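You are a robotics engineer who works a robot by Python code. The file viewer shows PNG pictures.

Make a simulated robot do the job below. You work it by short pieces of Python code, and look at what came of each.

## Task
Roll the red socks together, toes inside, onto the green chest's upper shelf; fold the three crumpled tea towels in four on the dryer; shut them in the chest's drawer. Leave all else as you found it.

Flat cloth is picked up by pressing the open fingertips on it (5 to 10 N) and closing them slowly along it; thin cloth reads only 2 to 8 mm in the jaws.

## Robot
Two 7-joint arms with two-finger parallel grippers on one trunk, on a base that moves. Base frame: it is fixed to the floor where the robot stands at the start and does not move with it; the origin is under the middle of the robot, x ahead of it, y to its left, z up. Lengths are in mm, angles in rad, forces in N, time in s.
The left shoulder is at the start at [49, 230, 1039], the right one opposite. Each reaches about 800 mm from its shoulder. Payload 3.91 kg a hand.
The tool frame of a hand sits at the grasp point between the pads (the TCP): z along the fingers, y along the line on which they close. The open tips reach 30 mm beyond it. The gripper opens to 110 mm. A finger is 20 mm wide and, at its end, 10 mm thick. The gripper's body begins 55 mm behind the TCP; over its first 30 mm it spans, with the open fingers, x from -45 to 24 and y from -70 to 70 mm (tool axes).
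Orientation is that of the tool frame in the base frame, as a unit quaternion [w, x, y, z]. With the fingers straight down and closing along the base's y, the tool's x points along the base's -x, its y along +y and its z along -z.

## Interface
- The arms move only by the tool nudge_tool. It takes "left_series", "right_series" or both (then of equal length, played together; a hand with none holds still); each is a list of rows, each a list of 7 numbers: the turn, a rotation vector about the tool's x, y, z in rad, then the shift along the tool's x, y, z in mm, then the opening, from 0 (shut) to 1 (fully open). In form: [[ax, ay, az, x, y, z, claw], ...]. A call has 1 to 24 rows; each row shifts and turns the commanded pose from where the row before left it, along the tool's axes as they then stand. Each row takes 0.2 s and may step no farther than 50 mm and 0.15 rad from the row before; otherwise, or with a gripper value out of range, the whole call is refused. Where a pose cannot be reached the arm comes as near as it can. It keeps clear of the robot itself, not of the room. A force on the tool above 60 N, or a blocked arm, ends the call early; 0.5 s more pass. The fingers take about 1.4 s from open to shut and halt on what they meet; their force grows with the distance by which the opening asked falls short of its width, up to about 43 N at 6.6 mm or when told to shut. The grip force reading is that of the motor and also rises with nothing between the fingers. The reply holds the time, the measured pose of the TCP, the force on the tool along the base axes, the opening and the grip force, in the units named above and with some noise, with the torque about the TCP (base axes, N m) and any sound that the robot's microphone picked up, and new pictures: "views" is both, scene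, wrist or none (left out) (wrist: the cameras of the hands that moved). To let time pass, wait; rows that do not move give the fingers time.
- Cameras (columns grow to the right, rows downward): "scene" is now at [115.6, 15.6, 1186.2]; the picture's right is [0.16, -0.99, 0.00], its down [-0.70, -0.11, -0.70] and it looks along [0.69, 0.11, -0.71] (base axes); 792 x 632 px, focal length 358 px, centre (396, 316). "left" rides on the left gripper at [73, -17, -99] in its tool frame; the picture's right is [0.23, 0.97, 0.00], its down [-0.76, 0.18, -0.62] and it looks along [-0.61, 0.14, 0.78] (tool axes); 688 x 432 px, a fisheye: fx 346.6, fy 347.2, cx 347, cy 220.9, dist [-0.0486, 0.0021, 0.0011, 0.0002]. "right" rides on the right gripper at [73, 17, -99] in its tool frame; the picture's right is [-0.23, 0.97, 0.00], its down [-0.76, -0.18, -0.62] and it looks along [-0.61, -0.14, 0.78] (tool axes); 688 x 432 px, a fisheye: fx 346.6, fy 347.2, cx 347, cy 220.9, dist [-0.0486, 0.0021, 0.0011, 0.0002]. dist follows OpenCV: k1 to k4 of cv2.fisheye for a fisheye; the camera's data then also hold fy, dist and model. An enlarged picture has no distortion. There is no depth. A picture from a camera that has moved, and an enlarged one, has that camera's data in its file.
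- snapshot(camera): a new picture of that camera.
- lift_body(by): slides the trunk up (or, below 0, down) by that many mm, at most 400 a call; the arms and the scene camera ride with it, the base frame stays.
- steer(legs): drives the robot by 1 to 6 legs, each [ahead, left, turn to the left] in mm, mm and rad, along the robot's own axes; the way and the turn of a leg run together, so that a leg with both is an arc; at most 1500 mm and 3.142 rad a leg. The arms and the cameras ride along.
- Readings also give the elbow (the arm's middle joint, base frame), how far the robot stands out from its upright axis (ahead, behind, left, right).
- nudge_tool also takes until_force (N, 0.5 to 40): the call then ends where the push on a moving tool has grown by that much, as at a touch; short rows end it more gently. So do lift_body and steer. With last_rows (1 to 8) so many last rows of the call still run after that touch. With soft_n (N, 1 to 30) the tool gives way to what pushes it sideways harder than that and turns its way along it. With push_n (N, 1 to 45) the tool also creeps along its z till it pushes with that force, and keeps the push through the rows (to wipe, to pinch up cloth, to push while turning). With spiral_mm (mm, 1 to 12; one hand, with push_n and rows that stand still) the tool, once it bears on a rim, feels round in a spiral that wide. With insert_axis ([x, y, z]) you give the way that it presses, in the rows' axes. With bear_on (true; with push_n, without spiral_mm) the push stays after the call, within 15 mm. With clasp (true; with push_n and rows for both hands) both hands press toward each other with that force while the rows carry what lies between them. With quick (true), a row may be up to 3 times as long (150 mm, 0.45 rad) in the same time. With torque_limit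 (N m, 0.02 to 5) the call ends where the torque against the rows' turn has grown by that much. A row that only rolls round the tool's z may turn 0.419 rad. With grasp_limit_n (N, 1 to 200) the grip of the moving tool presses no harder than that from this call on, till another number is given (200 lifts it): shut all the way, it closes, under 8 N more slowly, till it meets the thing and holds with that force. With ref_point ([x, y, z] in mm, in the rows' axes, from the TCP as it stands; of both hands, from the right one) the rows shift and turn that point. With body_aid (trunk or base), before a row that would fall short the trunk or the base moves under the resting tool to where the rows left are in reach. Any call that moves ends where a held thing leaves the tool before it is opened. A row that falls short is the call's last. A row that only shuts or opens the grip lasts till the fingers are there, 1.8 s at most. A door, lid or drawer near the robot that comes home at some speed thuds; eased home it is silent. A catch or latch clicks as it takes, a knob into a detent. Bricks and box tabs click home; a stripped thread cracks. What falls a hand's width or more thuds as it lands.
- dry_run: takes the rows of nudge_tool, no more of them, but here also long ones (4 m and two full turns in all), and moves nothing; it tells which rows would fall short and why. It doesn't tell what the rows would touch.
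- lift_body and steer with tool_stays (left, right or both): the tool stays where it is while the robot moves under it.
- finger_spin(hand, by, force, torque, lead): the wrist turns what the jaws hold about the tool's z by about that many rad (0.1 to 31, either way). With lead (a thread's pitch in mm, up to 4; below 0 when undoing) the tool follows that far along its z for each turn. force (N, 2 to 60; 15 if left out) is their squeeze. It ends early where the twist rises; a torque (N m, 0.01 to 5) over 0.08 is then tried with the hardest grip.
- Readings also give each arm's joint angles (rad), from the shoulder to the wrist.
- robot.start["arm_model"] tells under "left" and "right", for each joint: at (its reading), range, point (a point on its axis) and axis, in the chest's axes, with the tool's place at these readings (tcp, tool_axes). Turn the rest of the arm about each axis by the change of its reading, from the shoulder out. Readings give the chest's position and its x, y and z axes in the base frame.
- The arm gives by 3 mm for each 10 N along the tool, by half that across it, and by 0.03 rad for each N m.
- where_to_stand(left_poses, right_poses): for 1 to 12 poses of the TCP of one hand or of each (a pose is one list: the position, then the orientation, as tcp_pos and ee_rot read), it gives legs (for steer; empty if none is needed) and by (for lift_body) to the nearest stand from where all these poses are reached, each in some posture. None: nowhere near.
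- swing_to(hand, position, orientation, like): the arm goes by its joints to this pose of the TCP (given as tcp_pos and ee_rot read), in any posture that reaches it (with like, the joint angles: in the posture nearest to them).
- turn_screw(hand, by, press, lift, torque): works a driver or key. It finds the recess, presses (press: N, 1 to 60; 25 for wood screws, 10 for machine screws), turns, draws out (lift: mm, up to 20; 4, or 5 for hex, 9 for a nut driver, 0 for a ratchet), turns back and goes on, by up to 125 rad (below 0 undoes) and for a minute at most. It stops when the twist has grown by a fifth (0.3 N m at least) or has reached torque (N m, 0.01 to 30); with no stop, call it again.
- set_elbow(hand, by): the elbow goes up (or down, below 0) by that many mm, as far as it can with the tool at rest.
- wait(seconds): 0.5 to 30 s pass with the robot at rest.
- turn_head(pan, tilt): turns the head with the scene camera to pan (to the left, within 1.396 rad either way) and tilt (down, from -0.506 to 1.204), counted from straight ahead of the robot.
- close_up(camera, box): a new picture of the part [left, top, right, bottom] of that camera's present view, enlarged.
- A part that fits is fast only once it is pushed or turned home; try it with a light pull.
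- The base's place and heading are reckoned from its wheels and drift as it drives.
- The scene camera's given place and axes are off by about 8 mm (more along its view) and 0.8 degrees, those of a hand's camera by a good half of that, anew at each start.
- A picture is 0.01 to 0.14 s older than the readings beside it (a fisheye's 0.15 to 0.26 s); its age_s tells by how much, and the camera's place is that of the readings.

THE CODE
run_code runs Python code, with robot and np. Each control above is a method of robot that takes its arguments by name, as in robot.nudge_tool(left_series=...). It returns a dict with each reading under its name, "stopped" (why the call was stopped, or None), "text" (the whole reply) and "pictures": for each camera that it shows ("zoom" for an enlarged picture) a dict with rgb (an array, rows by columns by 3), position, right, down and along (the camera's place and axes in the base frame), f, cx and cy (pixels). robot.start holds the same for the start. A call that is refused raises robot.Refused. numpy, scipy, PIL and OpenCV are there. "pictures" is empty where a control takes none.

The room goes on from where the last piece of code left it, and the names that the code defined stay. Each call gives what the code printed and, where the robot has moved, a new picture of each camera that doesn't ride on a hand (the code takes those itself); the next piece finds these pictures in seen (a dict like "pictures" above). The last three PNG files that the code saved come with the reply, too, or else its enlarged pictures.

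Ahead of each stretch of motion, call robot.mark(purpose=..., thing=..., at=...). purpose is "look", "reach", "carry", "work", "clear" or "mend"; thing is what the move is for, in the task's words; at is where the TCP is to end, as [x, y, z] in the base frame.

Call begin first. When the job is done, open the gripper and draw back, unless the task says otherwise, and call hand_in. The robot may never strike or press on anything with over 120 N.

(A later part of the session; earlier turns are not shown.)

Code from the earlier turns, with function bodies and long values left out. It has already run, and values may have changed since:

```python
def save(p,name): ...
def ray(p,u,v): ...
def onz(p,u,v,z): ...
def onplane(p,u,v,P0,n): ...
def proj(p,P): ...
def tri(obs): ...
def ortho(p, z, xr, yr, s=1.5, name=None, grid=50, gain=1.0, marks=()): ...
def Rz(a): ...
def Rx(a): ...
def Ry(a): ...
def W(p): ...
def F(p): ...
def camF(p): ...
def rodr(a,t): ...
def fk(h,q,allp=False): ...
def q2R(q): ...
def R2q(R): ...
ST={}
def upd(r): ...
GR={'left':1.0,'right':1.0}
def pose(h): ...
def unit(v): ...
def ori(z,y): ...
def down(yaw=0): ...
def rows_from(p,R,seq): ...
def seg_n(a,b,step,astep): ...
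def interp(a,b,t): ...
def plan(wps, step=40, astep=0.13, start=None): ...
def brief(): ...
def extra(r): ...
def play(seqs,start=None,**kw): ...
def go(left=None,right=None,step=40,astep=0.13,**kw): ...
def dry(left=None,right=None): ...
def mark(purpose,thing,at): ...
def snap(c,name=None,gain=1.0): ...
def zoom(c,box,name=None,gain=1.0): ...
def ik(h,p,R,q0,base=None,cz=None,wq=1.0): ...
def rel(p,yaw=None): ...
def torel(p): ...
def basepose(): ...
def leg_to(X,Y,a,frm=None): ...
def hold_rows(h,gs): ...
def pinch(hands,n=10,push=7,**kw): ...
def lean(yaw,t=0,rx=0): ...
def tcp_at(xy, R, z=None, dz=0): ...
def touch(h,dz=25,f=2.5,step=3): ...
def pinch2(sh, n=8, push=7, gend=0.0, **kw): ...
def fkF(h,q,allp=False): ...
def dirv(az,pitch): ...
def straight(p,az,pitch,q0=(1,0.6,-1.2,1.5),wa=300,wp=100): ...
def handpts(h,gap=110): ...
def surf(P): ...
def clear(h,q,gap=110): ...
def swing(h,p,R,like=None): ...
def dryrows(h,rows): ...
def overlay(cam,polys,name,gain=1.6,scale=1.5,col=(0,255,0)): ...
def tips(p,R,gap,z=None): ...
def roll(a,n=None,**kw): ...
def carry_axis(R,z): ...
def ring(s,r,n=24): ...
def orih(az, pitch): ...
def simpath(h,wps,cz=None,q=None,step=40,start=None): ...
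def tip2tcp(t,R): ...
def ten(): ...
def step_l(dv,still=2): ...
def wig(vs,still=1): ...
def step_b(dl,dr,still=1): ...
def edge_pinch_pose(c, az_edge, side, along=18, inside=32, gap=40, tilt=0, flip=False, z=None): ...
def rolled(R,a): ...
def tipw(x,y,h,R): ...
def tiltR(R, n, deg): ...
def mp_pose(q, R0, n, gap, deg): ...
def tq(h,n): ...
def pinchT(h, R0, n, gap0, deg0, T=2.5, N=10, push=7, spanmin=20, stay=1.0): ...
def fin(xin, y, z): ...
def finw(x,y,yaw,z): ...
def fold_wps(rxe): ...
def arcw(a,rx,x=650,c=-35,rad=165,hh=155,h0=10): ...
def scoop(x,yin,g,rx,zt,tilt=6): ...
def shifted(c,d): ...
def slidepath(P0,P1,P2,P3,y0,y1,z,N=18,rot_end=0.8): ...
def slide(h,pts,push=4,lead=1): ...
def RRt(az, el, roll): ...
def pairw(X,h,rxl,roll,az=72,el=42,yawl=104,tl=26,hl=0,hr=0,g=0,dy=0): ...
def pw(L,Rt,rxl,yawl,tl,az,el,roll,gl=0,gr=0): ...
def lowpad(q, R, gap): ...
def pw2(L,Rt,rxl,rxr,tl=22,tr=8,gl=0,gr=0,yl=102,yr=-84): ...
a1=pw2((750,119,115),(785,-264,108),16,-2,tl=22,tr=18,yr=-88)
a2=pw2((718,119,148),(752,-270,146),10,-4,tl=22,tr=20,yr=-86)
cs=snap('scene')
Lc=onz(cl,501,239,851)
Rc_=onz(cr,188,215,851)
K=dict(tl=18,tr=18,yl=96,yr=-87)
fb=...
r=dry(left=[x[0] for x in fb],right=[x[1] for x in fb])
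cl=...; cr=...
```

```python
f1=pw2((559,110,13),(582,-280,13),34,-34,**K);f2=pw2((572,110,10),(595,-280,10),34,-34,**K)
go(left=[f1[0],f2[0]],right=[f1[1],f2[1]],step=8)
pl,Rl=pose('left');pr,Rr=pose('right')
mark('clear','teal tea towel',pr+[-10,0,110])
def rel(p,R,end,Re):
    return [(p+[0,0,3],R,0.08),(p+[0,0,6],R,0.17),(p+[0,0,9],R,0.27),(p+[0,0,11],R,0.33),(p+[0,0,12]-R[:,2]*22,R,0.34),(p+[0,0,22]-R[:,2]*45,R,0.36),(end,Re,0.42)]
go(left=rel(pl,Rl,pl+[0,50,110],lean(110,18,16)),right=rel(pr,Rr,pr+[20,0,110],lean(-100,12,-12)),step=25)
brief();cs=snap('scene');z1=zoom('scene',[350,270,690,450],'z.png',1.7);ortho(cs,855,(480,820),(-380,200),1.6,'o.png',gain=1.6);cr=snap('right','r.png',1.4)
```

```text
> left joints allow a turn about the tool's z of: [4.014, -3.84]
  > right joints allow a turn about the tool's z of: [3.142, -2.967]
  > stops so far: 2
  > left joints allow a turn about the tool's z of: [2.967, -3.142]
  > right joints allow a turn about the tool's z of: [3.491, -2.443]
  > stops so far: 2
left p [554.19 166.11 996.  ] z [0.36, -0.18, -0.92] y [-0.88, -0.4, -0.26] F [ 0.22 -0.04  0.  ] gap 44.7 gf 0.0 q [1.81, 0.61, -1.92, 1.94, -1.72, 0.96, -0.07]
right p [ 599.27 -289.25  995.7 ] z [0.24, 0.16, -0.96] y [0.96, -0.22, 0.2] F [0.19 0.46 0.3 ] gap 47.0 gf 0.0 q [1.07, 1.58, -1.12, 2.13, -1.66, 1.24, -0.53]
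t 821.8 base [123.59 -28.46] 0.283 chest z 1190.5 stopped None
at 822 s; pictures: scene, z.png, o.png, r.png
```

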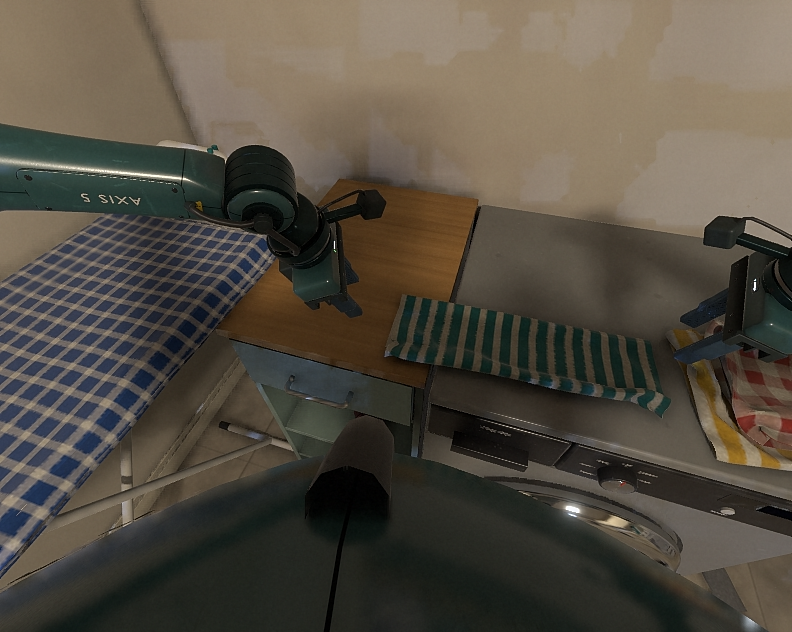

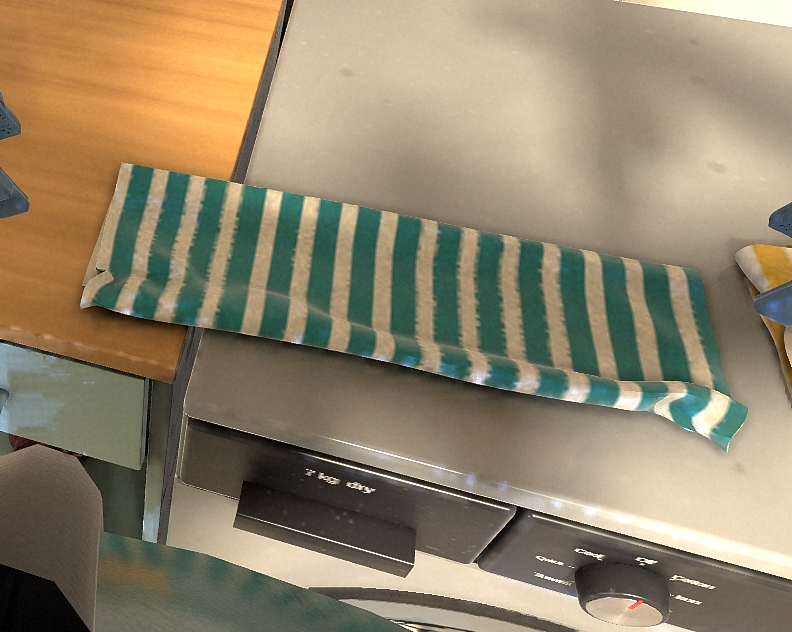

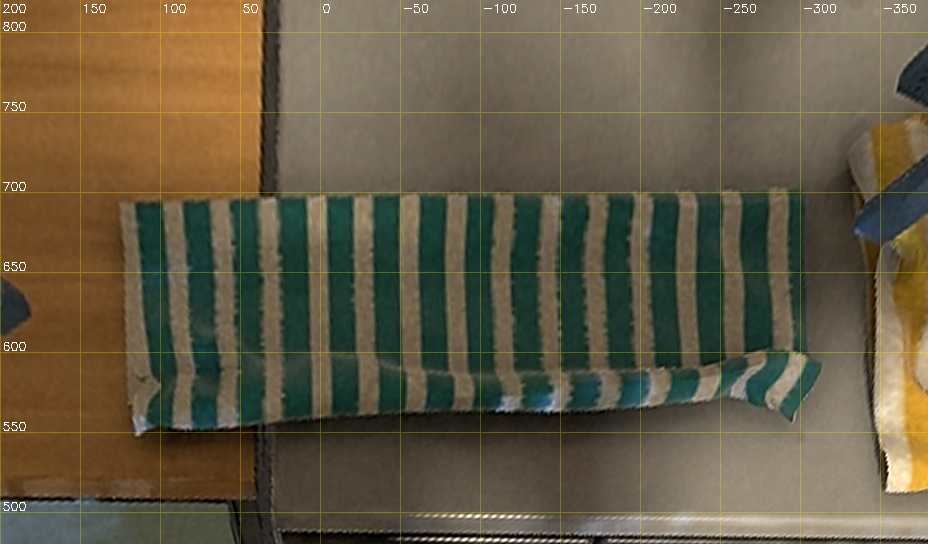

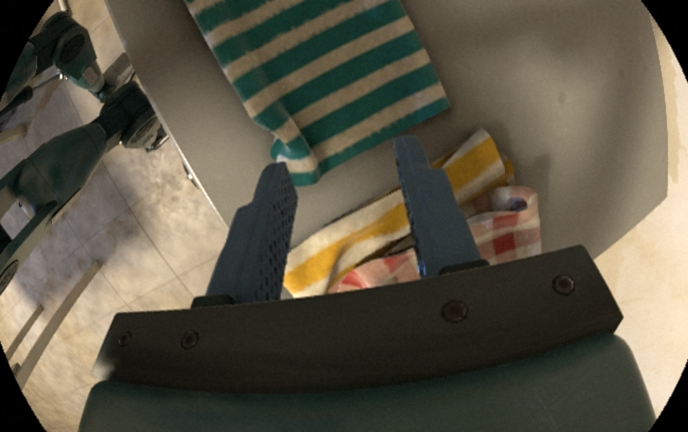

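```python
R0=lean(-180,14);n=np.array([0,-1.])
p,R=mp_pose(np.array([630,83,854.]),R0,n,52,3.0)
RLp=lean(140,25)
wl=[(np.array([520,290,1030.]),lean(125,22,8),0.42),(np.array([480,360,1040.]),RLp,0.42),(np.array([470,370,1040.]),RLp,0.42)]
wr=[(np.array([612,-150,985.]),lean(-135,12,-5),0.45),(p+[-3,-40,85],lean(-172,14,-3),52/110),(p+[-3,0,50],R,52/110)]
r=dry(left=wl+[wl[-1]],right=wr+[(p,R)])
if r['text'].startswith('every'):
    mark('reach','teal tea towel',p)
    go(left=wl,right=wr,step=35)
    brief();cr=snap('right','r.png',1.4);ortho(cr,853,(520,760),(-20,200),3.2,'o.png',gain=1.5,marks=[(630,83),(630,135)])
```

```text
every row is in reach
  > left joints allow a turn about the tool's z of: [2.618, -3.316]
  > right joints allow a turn about the tool's z of: [1.92, -4.538]
  > stops so far: 2
left p [ 469.27  369.66 1038.7 ] z [0.32, -0.28, -0.91] y [-0.64, -0.77, 0.01] F [ 0.34 -0.12  0.  ] gap 44.7 gf 0.0 q [1.88, 1.3, -1.87, 1.97, -1.34, 1.13, -0.35]
right p [627.56 110.62 932.3 ] z [0.25, -0.05, -0.97] y [0.0, -1.0, 0.05] F [-0.17  0.26  0.4 ] gap 50.2 gf 0.0 q [1.21, 0.13, -1.3, 1.35, -2.23, 1.71, 1.39]
t 825.1 base [123.59 -28.46] 0.283 chest z 1190.3 stopped None
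at 825 s; pictures: scene, r.png, o.png
```

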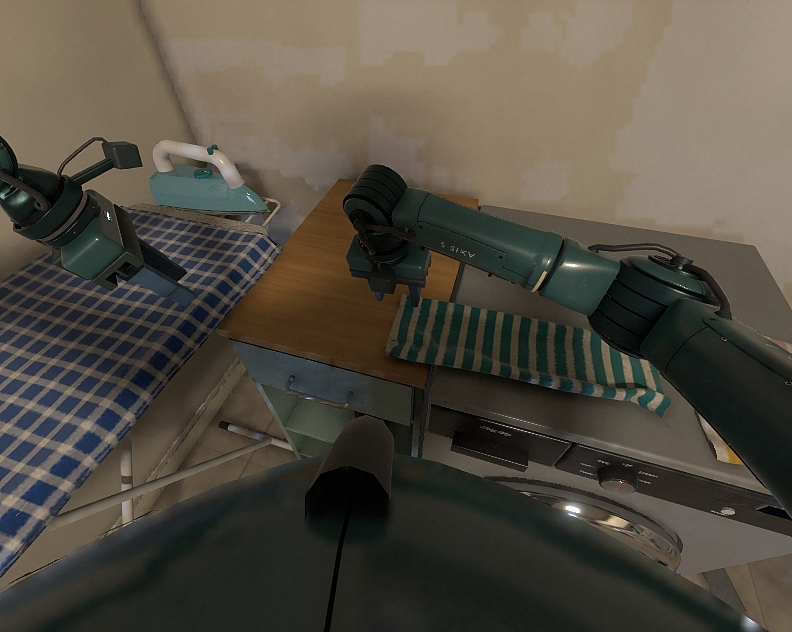

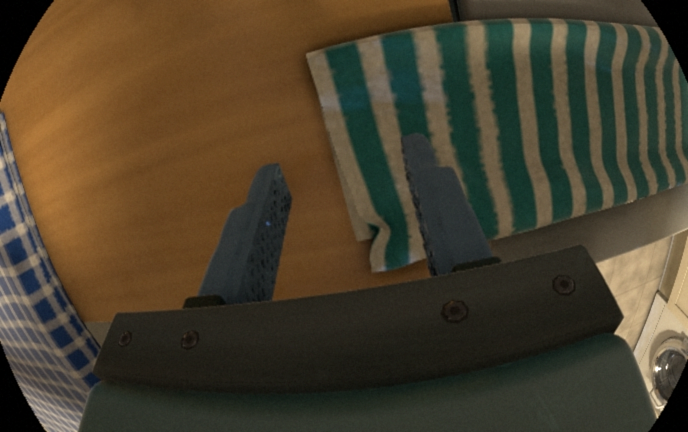

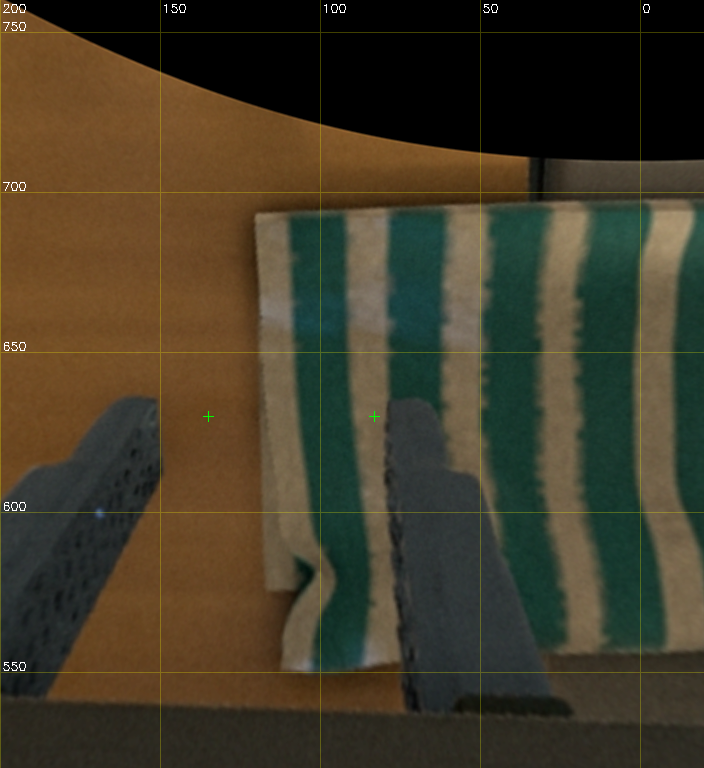

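```python
RLq=lean(91,18);RRq=lean(-88,18)
pLq=tcp_at((560,96),RLq);pRq=tcp_at((574,-288),RRq)
wr=[(np.array([610,-20,960.]),lean(-150,14),0.4),(np.array([585,-180,950.]),lean(-110,16),0.36),(pRq+[0,0,42],RRq,38/110)]
wl=[(np.array([490,345,1030.]),lean(132,24),0.4),(np.array([540,220,985.]),lean(105,20),0.36),(pLq+[0,0,42],RLq,38/110)]
r=dry(left=wl+[(pLq,RLq)],right=wr+[(pRq,RRq)])
if r['text'].startswith('every'):
    mark('mend','teal tea towel',pRq)
    go(left=wl,right=wr,step=35)
    brief();cr=snap('right');cl=snap('left')
    ortho(cr,856,(520,660),(-340,-200),4.5,'o.png',gain=1.7,marks=[(555,-288),(593,-288)]);ortho(cl,855,(510,650),(10,150),4.5,'o2.png',gain=1.5,marks=[(541,96),(579,96)]);z2=zoom('right',[220,40,480,280],'z2.png',1.7)
```

```text
every row is in reach
  > left joints allow a turn about the tool's z of: [2.269, -4.189]
  > right joints allow a turn about the tool's z of: [3.84, -1.92]
  > stops so far: 2
left p [559.53  96.   924.6 ] z [0.0, -0.31, -0.95] y [-1.0, -0.01, 0.0] F [ 0.8   0.11 -0.1 ] gap 38.6 gf 0.1 q [1.59, 0.35, -1.87, 1.56, -1.33, 1.03, -0.72]
right p [ 573.64 -288.26  925.8 ] z [-0.01, 0.31, -0.95] y [1.0, 0.03, 0.0] F [0.33 0.3  0.3 ] gap 38.0 gf 0.0 q [0.88, 1.55, -1.15, 1.98, -1.43, 1.14, -0.97]
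t 828.5 base [123.59 -28.46] 0.283 chest z 1190.0 stopped None
at 828 s; pictures: scene, o.png, o2.png, z2.png
```

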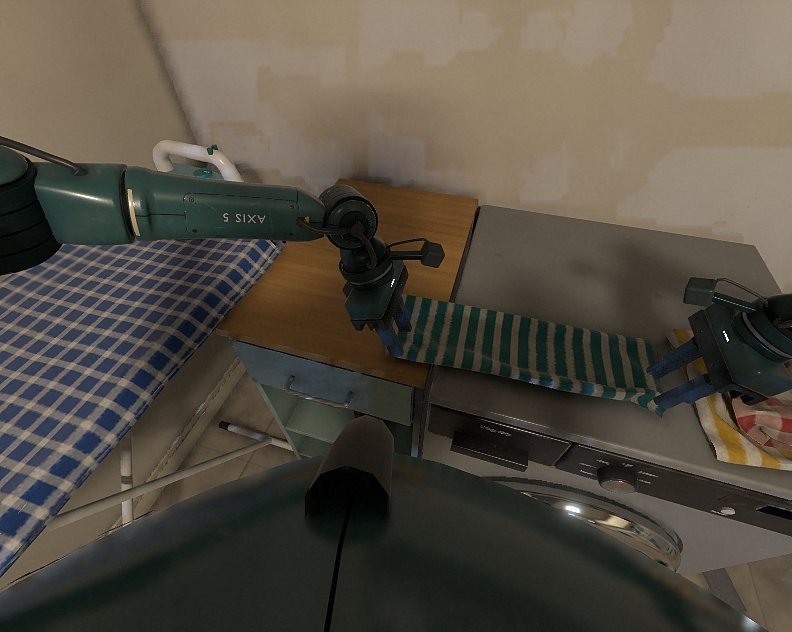

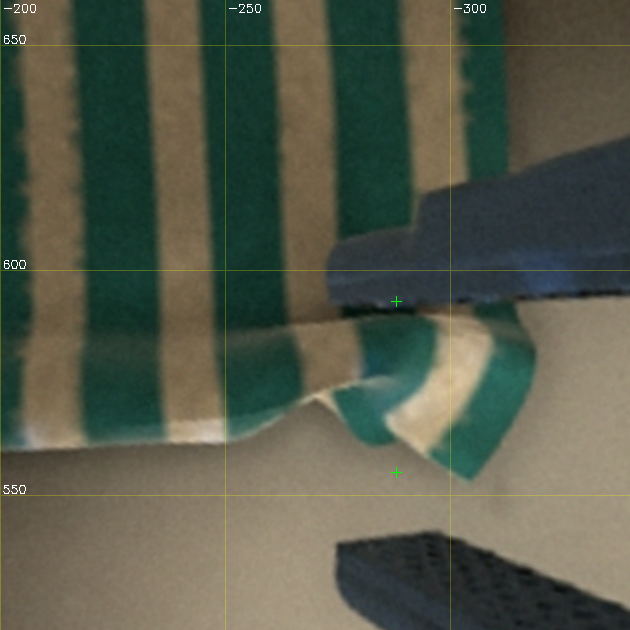

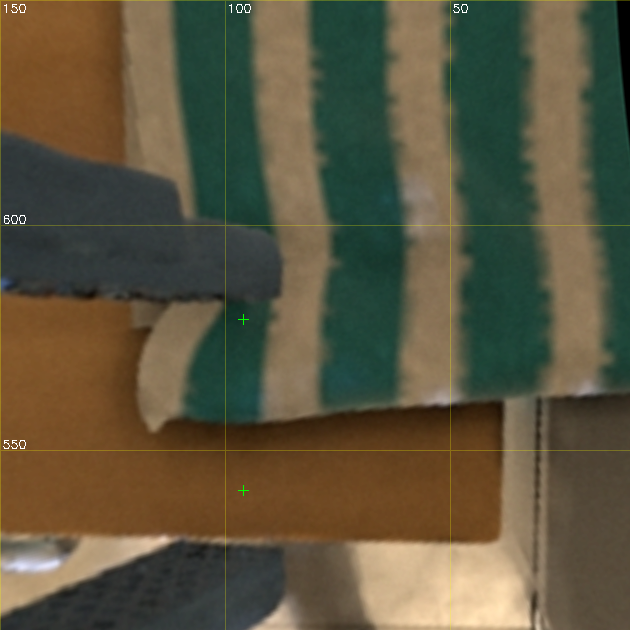

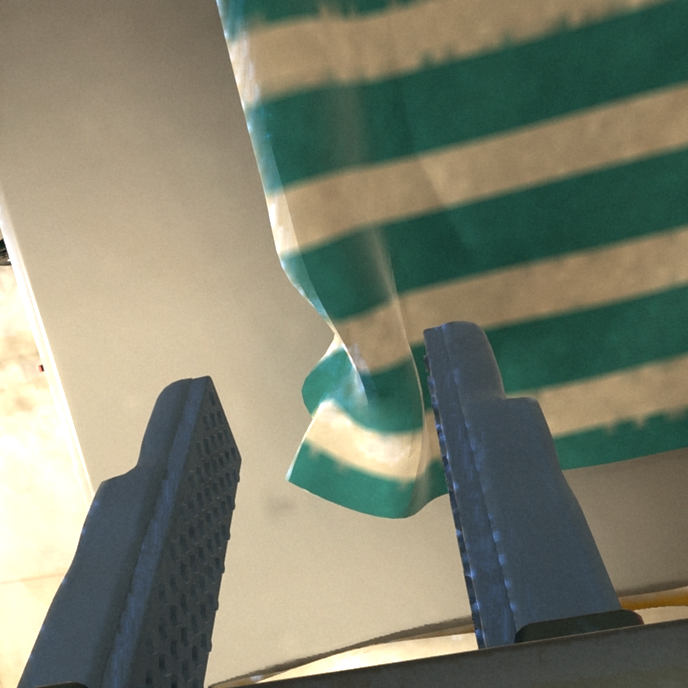

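```python
RLq=lean(91,14,6);RRq=lean(-88,14,-8)
def pinpose(q,R,g,zt=852):
    # q: xy of the far (inner) pad's low corner; the lowest point of either finger at zt
    s=np.sign(R[0,1]);sx=-np.sign(R[2,0])
    a=R@np.array([9*sx,s*g/2,30]);b=R@np.array([9*sx,-s*(g/2+10),30])
    return np.array([q[0]-a[0],q[1]-a[1],zt-min(a[2],b[2])])
pLq=pinpose((578,106),RLq,36);pRq=pinpose((589,-300),RRq,44)
go(left=[(pLq+[0,0,9],RLq,36/110)],right=[(pRq+[0,0,9],RRq,44/110)],step=14)
touch('left',dz=16,f=2.5,step=2);touch('right',dz=16,f=2.5,step=2)
a={}
for h,q,g0,yaw,r0,r1 in(('left',(578,106),36,91,6,22),('right',(589,-300),44,-88,-8,-24)):
    pc,Rc=pose(h);zt=852+(pc[2]-pinpose(q,lean(yaw,14,r0),g0)[2]);print(h,zt);seq=[]
    for t in np.linspace(0,1,10)[1:]:
        g=g0*(1-t);R=lean(yaw,14,r0+(r1-r0)*t**1.5);seq.append((pinpose(q,R,max(g,4),zt),R,g/110))
    seq.append((seq[-1][0],seq[-1][1],0.0));a[h+'_series']=rows_from(pc,Rc,seq)
r=upd(robot.nudge_tool(**a,push_n=3));extra(r);GR['left']=GR['right']=0.0
pl,Rl=pose('left');pr,Rr=pose('right');print(ST['left_finger_gap'],ST['right_finger_gap'])
go(left=[(pl+[8,0,35],None,0)],right=[(pr+[8,0,35],None,0)],step=15)
brief();z1=zoom('scene',[350,270,690,450],'z.png',1.7);cl=snap('left','l.png',1.4);cr=snap('right','r.png',1.4)
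```

```text
> left joints allow a turn about the tool's z of: [2.443, -3.84]
  > right joints allow a turn about the tool's z of: [3.84, -2.094]
  > stops so far: 2
  > left joints allow a turn about the tool's z of: [2.443, -3.491]
  > stops so far: 2
  > stopped in row 7 (left hand): the force on the tool changed by as much as was asked; the commanded pose now lies on the row's line, as far along as the tool got
STOPPED stopped in row 7 (left hand): the force on the tool changed by as much as was asked; the commanded pose now lies on the row's line, as far along as the tool got
touch left [557.   104.64 884.5 ] [ 0.49 -0.28  0.6 ]
  > right joints allow a turn about the tool's z of: [3.84, -2.094]
  > stops so far: 2
  > stopped in row 5 (right hand): the force on the tool changed by as much as was asked; the commanded pose now lies on the row's line, as far along as the tool got
STOPPED stopped in row 5 (right hand): the force on the tool changed by as much as was asked; the commanded pose now lies on the row's line, as far along as the tool got
touch right [ 563.82 -298.35  890.4 ] [0.14 0.24 0.3 ]
left 850.6334340035722
right 855.0758666082048
  > left joints allow a turn about the tool's z of: [3.316, -4.014]
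  > right joints allow a turn about the tool's z of: [3.491, -2.443]
  > stops so far: 2
2.6 2.3
  > left joints allow a turn about the tool's z of: [3.142, -4.014]
  > right joints allow a turn about the tool's z of: [3.491, -2.443]
  > stops so far: 2
left p [572.64 102.31 917.6 ] z [0.38, -0.22, -0.9] y [-0.93, -0.11, -0.36] F [ 0.44 -0.09 -0.2 ] gap 2.6 gf 18.0 q [1.65, 0.38, -2.0, 1.8, -1.93, 0.82, -0.19]
right p [ 582.91 -297.37  918.7 ] z [0.4, 0.24, -0.89] y [0.92, -0.07, 0.39] F [0.02 0.32 0.3 ] gap 2.3 gf 6.9 q [0.77, 1.7, -1.23, 2.2, -1.99, 0.71, -0.57]
t 836.4 base [123.59 -28.46] 0.283 chest z 1192.5 stopped None
at 837 s; pictures: scene, z.png, l.png, r.png
```

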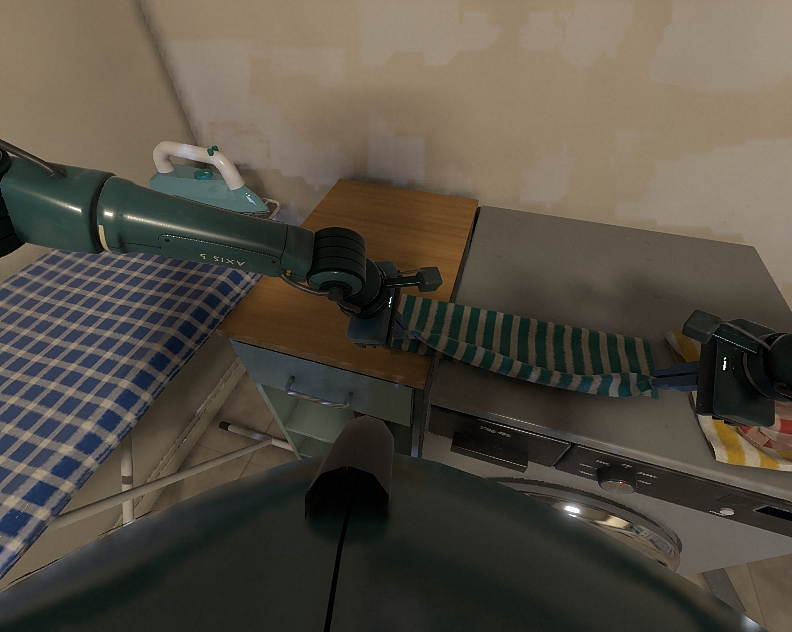

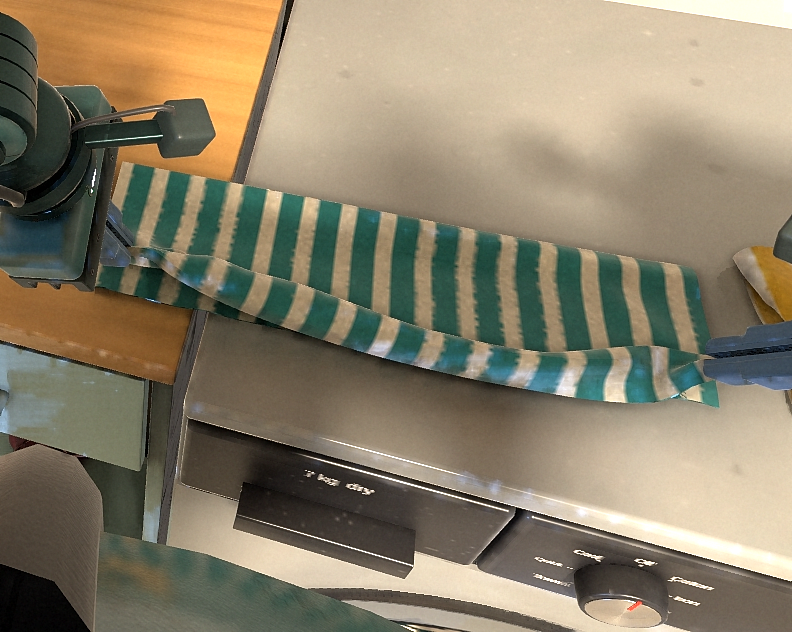

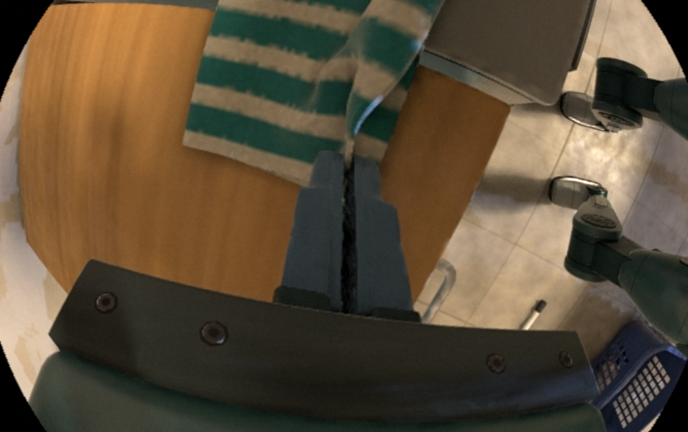

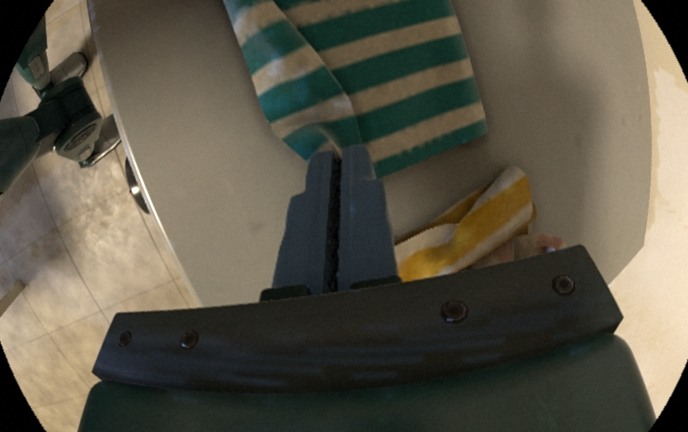

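```python
K=dict(tl=16,tr=16,yl=92,yr=-88)
up=[pw2((625,99,80),(640,-294,72),18,-20,**K),pw2((690,103,114),(704,-292,102),14,-12,**K),pw2((738,105,108),(752,-290,96),14,-4,**K)]
r=dry(left=[x[0] for x in up],right=[x[1] for x in up])
if r['text'].startswith('every'):
    mark('mend','teal tea towel',up[-1][1][0])
    go(left=[x[0] for x in up],right=[x[1] for x in up],step=18)
    brief();cs=snap('scene');z1=zoom('scene',[360,200,700,430],'z.png',1.7);cl=snap('left','l.png',1.4);cr=snap('right','r.png',1.4)
```

```text
every row is in reach
  > left joints allow a turn about the tool's z of: [1.92, -4.189]
  > right joints allow a turn about the tool's z of: [4.189, -1.745]
  > stops so far: 2
left p [730.46 113.37 987.8 ] z [0.25, -0.26, -0.93] y [-0.97, -0.1, -0.24] F [ 0.39 -0.31  0.1 ] gap 2.6 gf 18.5 q [1.59, 0.04, -1.74, 0.81, -1.32, 1.11, -1.05]
right p [ 750.47 -298.3   976.  ] z [0.07, 0.28, -0.96] y [1.0, 0.01, 0.07] F [0.48 0.13 0.1 ] gap 2.3 gf 6.5 q [1.13, 1.08, -1.0, 1.25, -1.59, 1.5, -1.2]
t 839.8 base [123.59 -28.46] 0.283 chest z 1192.5 stopped None
at 841 s; pictures: scene, z.png, l.png, r.png
```

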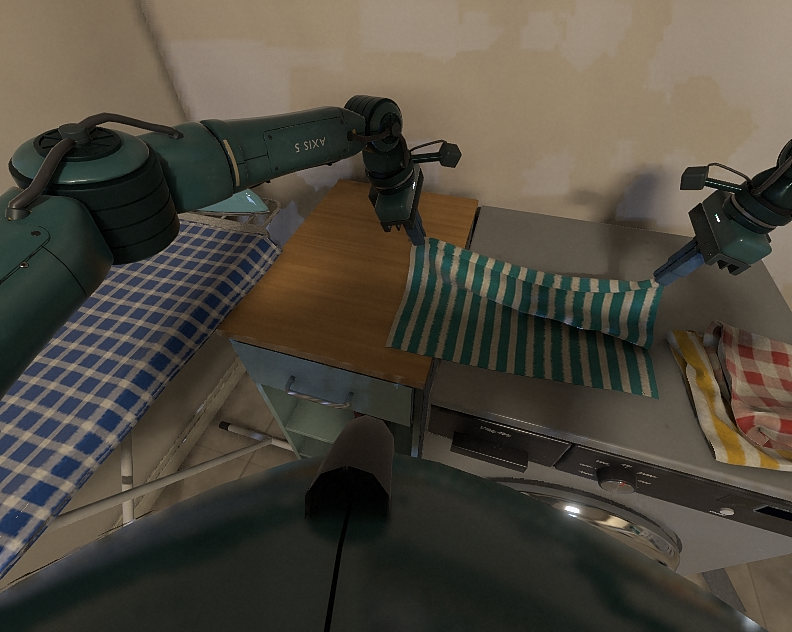

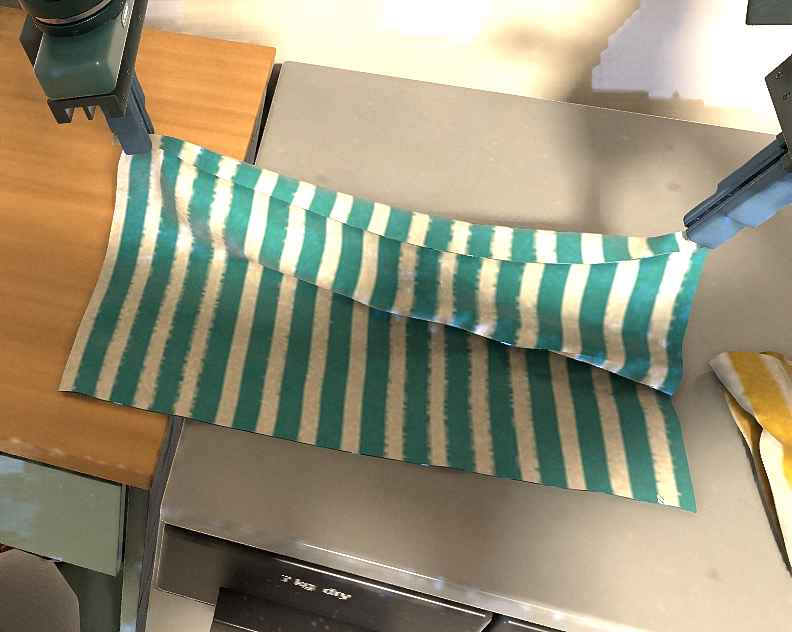

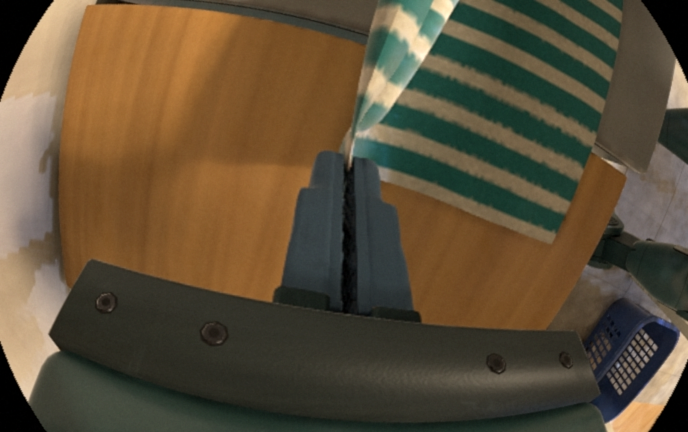

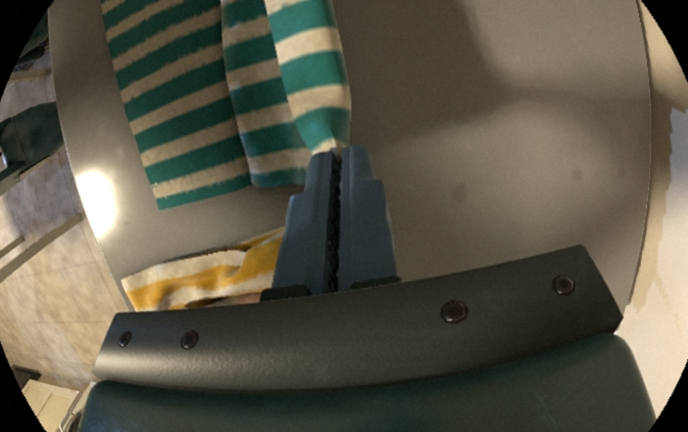

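```python
up2=[pw2((752,110,112),(785,-294,122),18,-4,**K),pw2((768,111,104),(822,-293,118),22,-8,**K)]
r=dry(left=[x[0] for x in up2],right=[x[1] for x in up2])
if r['text'].startswith('every'):
    go(left=[x[0] for x in up2],right=[x[1] for x in up2],step=14)
    brief();cs=snap('scene');z1=zoom('scene',[360,200,700,430],'z.png',1.7);cl=snap('left','l.png',1.4);cr=snap('right','r.png',1.4)
```

```text
every row is in reach
  > left joints allow a turn about the tool's z of: [1.92, -4.189]
  > right joints allow a turn about the tool's z of: [4.363, -1.571]
  > stops so far: 2
left p [756.66 118.01 982.3 ] z [0.38, -0.24, -0.89] y [-0.92, -0.14, -0.36] F [ 0.37 -0.21  0.  ] gap 2.6 gf 18.3 q [1.57, 0.03, -1.76, 0.79, -1.39, 0.97, -1.03]
right p [ 818.12 -300.76  998.8 ] z [0.13, 0.27, -0.95] y [0.99, -0.0, 0.13] F [0.02 0.32 0.1 ] gap 2.3 gf 6.6 q [1.3, 0.87, -1.02, 0.86, -1.68, 1.53, -1.38]
t 842.4 base [123.59 -28.46] 0.283 chest z 1192.5 stopped None
at 843 s; pictures: scene, z.png, l.png, r.png
```

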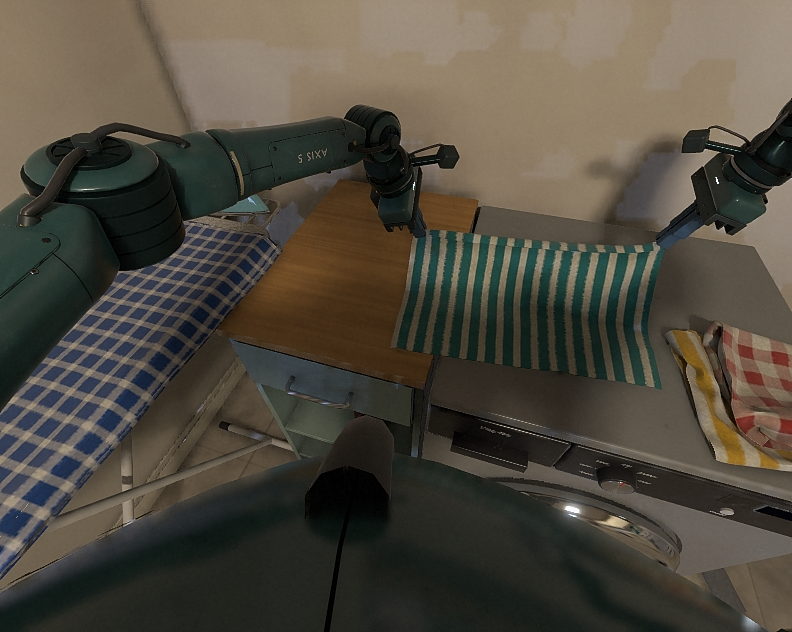

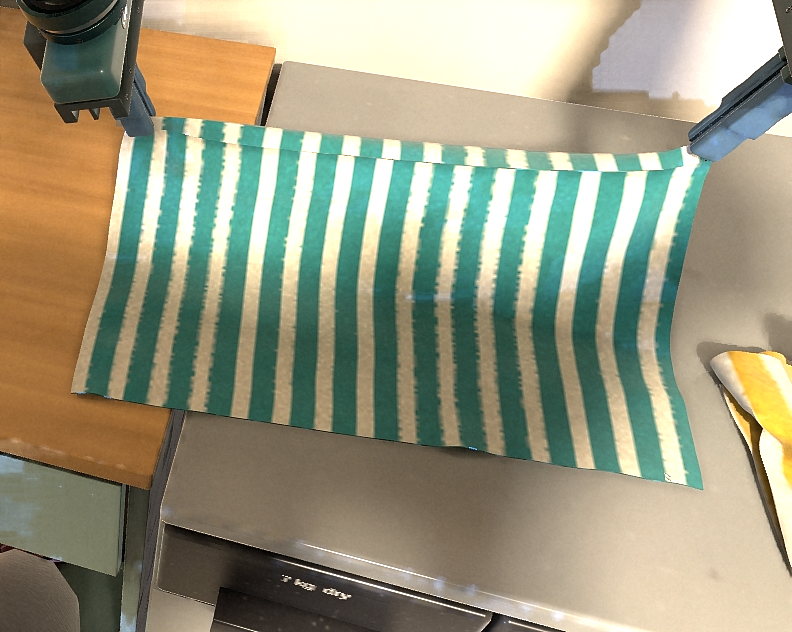

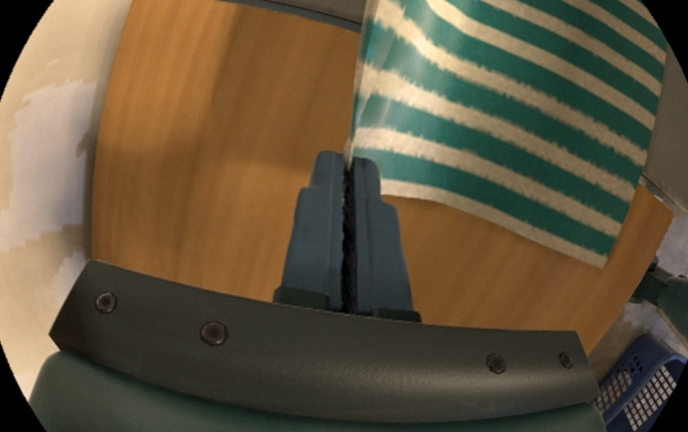

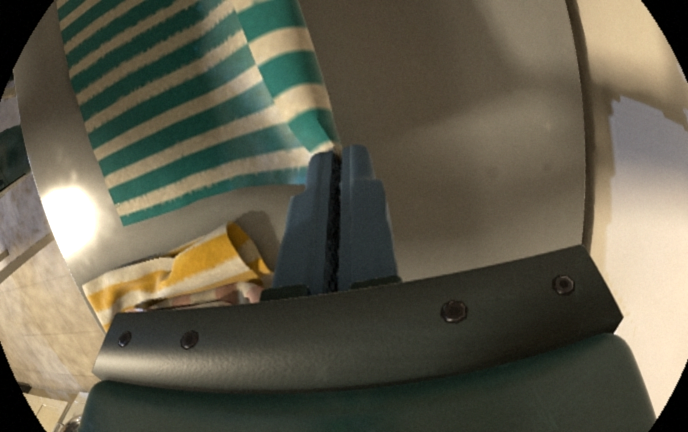

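```python
Lc=onz(cl,603,268,851);Rc_=onz(cr,123,226,851);print(Lc.round(),Rc_.round(),onz(cs,391,348,851).round(),onz(cs,661,389,851).round())
# side hems in their vertical planes
for nm,c,pts,P0,P1 in(('R',z1,[(703,490),(688,440),(678,390),(669,345),(672,305),(680,270),(692,225),(704,185),(712,160)],onz(z1,703,490,851),None),('L',z1,[(71,393),(88,335),(104,280),(112,220),(118,165),(123,135)],onz(z1,71,393,851),None)):
    tip=pose('right' if nm=='R' else 'left');tip=tip[0]+tip[1]@[0,0,30]+np.array([0,-4 if nm=='R' else 12,0])
    d=tip-P0;nn=np.array([-d[1],d[0],0]);nn/=np.linalg.norm(nn)
    Q=np.array([onplane(c,u,v,P0,nn) for u,v in pts]);print(nm,Q.round().tolist(),np.linalg.norm(np.diff(Q,axis=0),axis=1).sum())
z2=zoom('right',[240,40,420,220],'z2.png',1.6);z3=zoom('left',[280,60,440,220],'z3.png',1.6)
```

```text
[568. 116. 851.] [ 609. -315.  851.] [571. 110. 851.] [ 611. -307.  851.]
R [[610.0, -308.0, 851.0], [650.0, -306.0, 851.0], [690.0, -304.0, 855.0], [729.0, -302.0, 860.0], [755.0, -300.0, 875.0], [773.0, -299.0, 894.0], [795.0, -298.0, 920.0], [812.0, -297.0, 943.0], [822.0, -297.0, 958.0]] 256.7768777210956
L [[571.0, 111.0, 851.0], [626.0, 114.0, 850.0], [686.0, 118.0, 850.0], [713.0, 119.0, 891.0], [731.0, 120.0, 931.0], [748.0, 122.0, 947.0]] 231.76546941394741
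at 843 s; pictures: z2.png, z3.png
```

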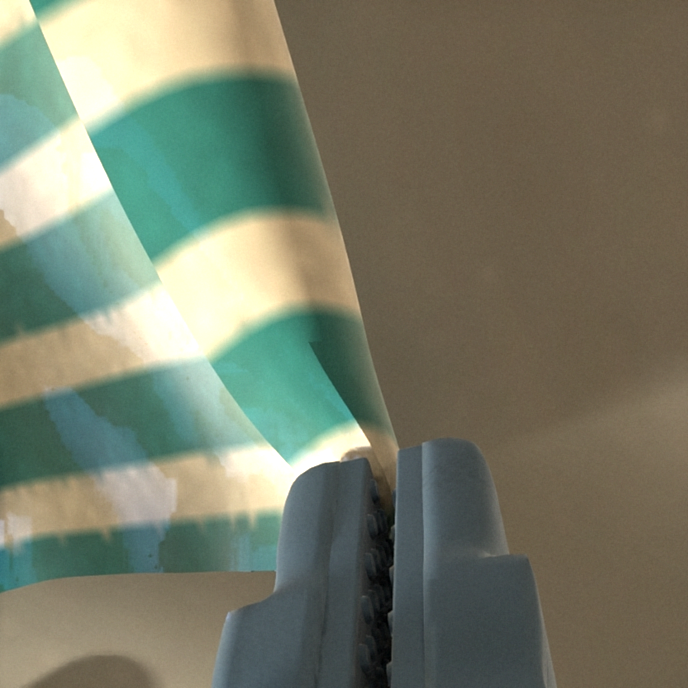

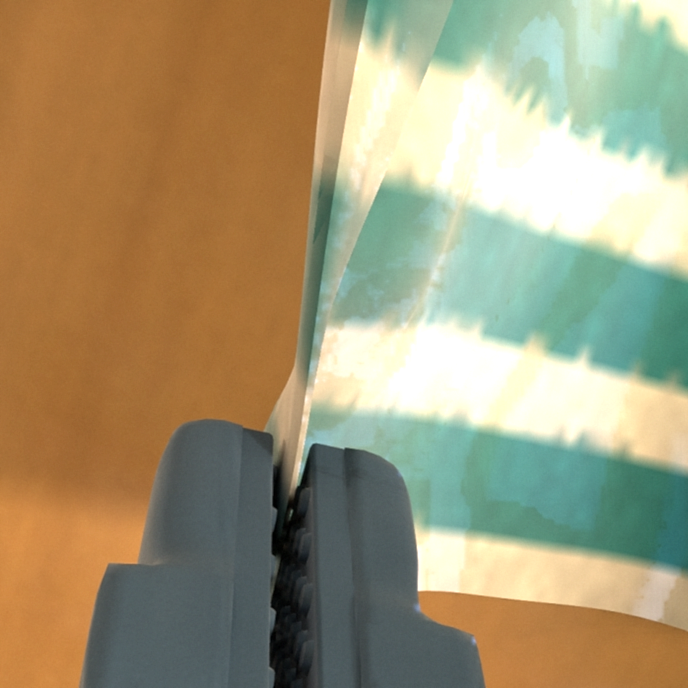

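```python
fb=[pw2((750,112,84),(795,-296,92),18,-8,**K),pw2((705,112,88),(748,-297,100),16,-12,**K),pw2((662,112,80),(700,-298,92),20,-18,**K),pw2((626,111,52),(660,-298,60),26,-26,**K),pw2((607,111,20),(636,-299,22),32,-32,**K)]
r=dry(left=[x[0] for x in fb],right=[x[1] for x in fb])
p,R,_=fb[-1][1];P=p+handpts('right',4)@R.T;print(P[np.argsort(P[:,2])[:7]].round().tolist())
if r['text'].startswith('every'):
    mark('work','teal tea towel',fb[-1][1][0])
    go(left=[x[0] for x in fb],right=[x[1] for x in fb],step=15)
    brief();cs=snap('scene');z1=zoom('scene',[360,260,700,440],'z.png',1.7);cl=snap('left','l.png',1.4);cr=snap('right','r.png',1.4)
```

```text
every row is in reach
[[626.0, -307.0, 865.0], [625.0, -288.0, 871.0], [647.0, -310.0, 877.0], [646.0, -291.0, 883.0], [532.0, -355.0, 894.0], [529.0, -289.0, 913.0], [503.0, -369.0, 939.0]]
  > left joints allow a turn about the tool's z of: [3.84, -4.014]
  > right joints allow a turn about the tool's z of: [3.316, -2.618]
  > stops so far: 2
left p [591.25 117.86 896.3 ] z [0.54, -0.21, -0.82] y [-0.84, -0.17, -0.51] F [ 0.2  -0.36  0.1 ] gap 2.6 gf 17.6 q [1.57, 0.43, -2.03, 1.81, -2.31, 0.75, 0.05]
right p [ 620.43 -306.77  898.8 ] z [0.52, 0.25, -0.82] y [0.85, -0.12, 0.51] F [-0.16  0.58  0.7 ] gap 2.3 gf 6.3 q [0.66, 1.64, -1.2, 2.09, -2.22, 0.53, -0.42]
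t 846.9 base [123.59 -28.46] 0.283 chest z 1193.0 stopped None
at 847 s; pictures: scene, z.png, l.png, r.png
```

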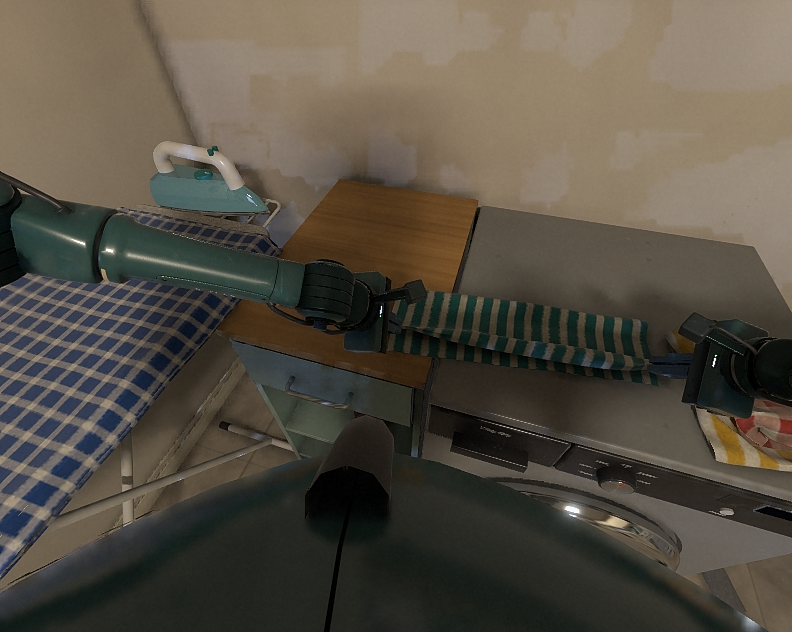

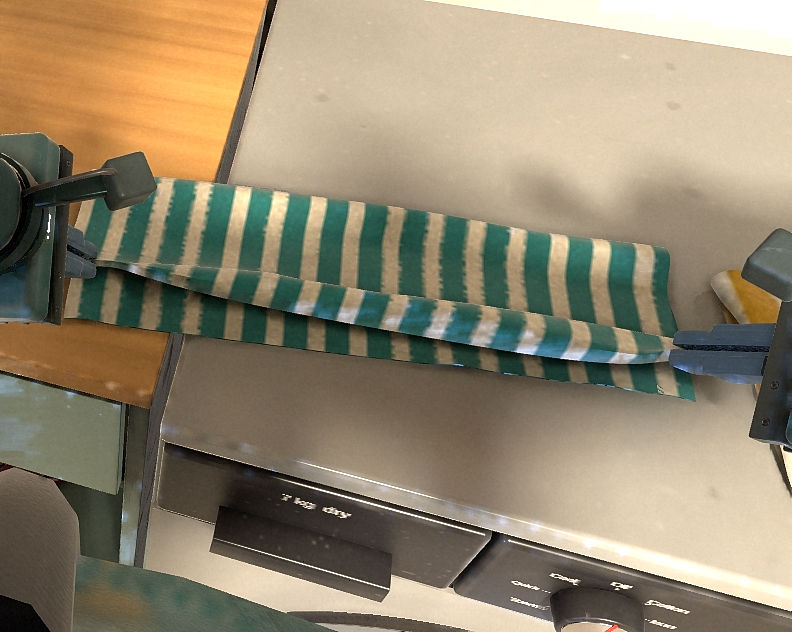

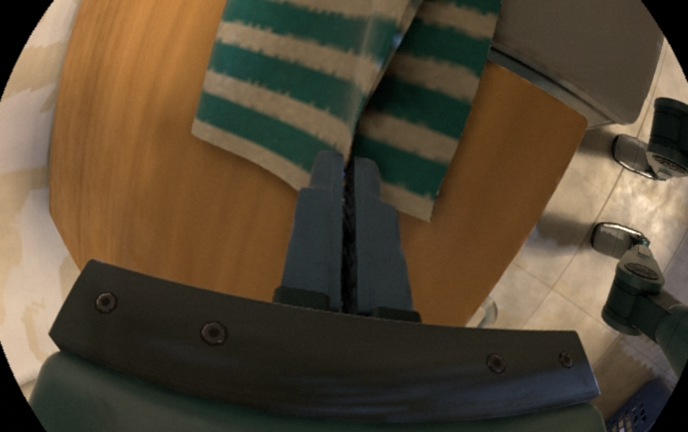

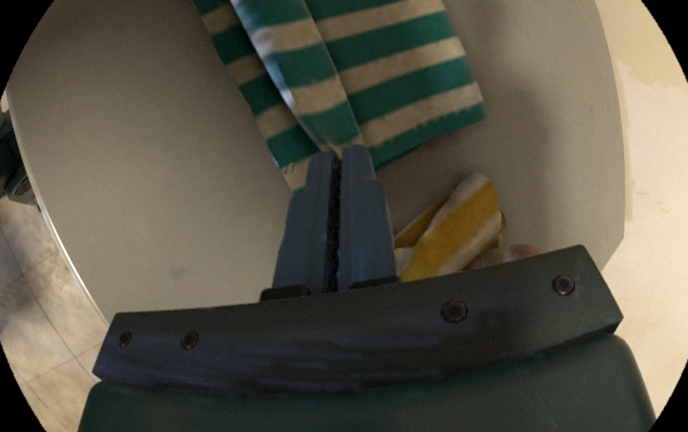

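```python
print('left: lower',onz(cl,431,221,851).round(),'fold',onz(cl,191,133,856).round())
print('right: fold',onz(cr,486,118,858).round())
print('scene',onz(z1,695,402,851).round(),onz(z1,668,250,858).round(),onz(z1,350,355,851).round(),onz(z1,370,203,858).round())
z2=zoom('right',[230,20,510,220],'z2.png',1.7);z3=zoom('left',[180,40,460,240],'z3.png',1.6)
```

```text
left: lower [567. 119. 851.] fold [728. 145. 856.]
right: fold [ 746. -309.  858.]
scene [ 614. -304.  851.] [ 745. -304.  858.] [589. -84. 851.] [732. -87. 858.]
at 847 s; pictures: z2.png, z3.png
```

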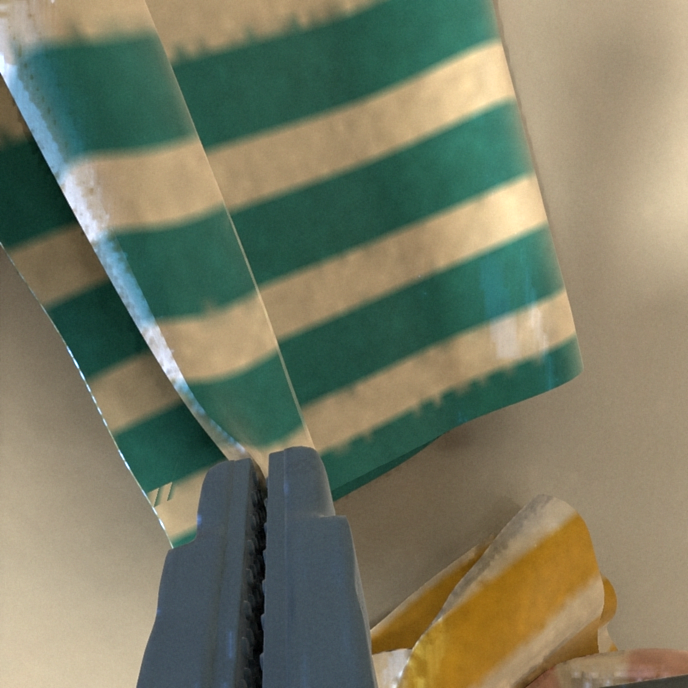

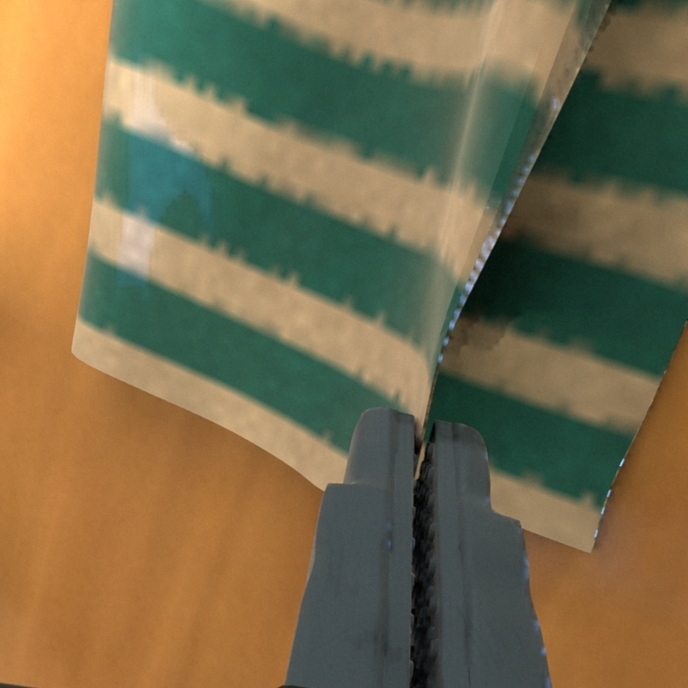

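```python
f1=pw2((583,109,14),(636,-299,15),32,-32,**K)
go(left=[f1[0]],right=[f1[1]],step=10)
pl,Rl=pose('left');pr,Rr=pose('right')
mark('clear','teal tea towel',pr+[0,20,110])
go(left=rel(pl,Rl,pl+[-20,70,115],lean(110,18,16)),right=rel(pr,Rr,pr+[15,30,110],lean(-105,12,-12)),step=25)
brief();cs=snap('scene');z1=zoom('scene',[360,260,700,440],'z.png',1.7);ortho(cs,855,(480,820),(-380,200),1.6,'o.png',gain=1.6)
```

```text
> left joints allow a turn about the tool's z of: [3.84, -4.014]
  > right joints allow a turn about the tool's z of: [3.316, -2.618]
  > stops so far: 2
  > left joints allow a turn about the tool's z of: [2.793, -3.142]
  > right joints allow a turn about the tool's z of: [3.316, -2.443]
  > stops so far: 2
left p [ 547.11  185.95 1005.4 ] z [0.36, -0.18, -0.91] y [-0.87, -0.41, -0.26] F [0.48 0.13 0.1 ] gap 46.4 gf 0.2 q [1.85, 0.67, -1.95, 1.97, -1.68, 0.94, -0.11]
right p [ 634.91 -277.   1000.9 ] z [0.26, 0.14, -0.96] y [0.93, -0.3, 0.21] F [-0.12  0.07  0.5 ] gap 46.7 gf 0.0 q [0.9, 1.44, -0.88, 2.02, -1.74, 1.34, -0.44]
t 851.0 base [123.59 -28.46] 0.283 chest z 1193.3 stopped None
at 851 s; pictures: scene, z.png, o.png
```

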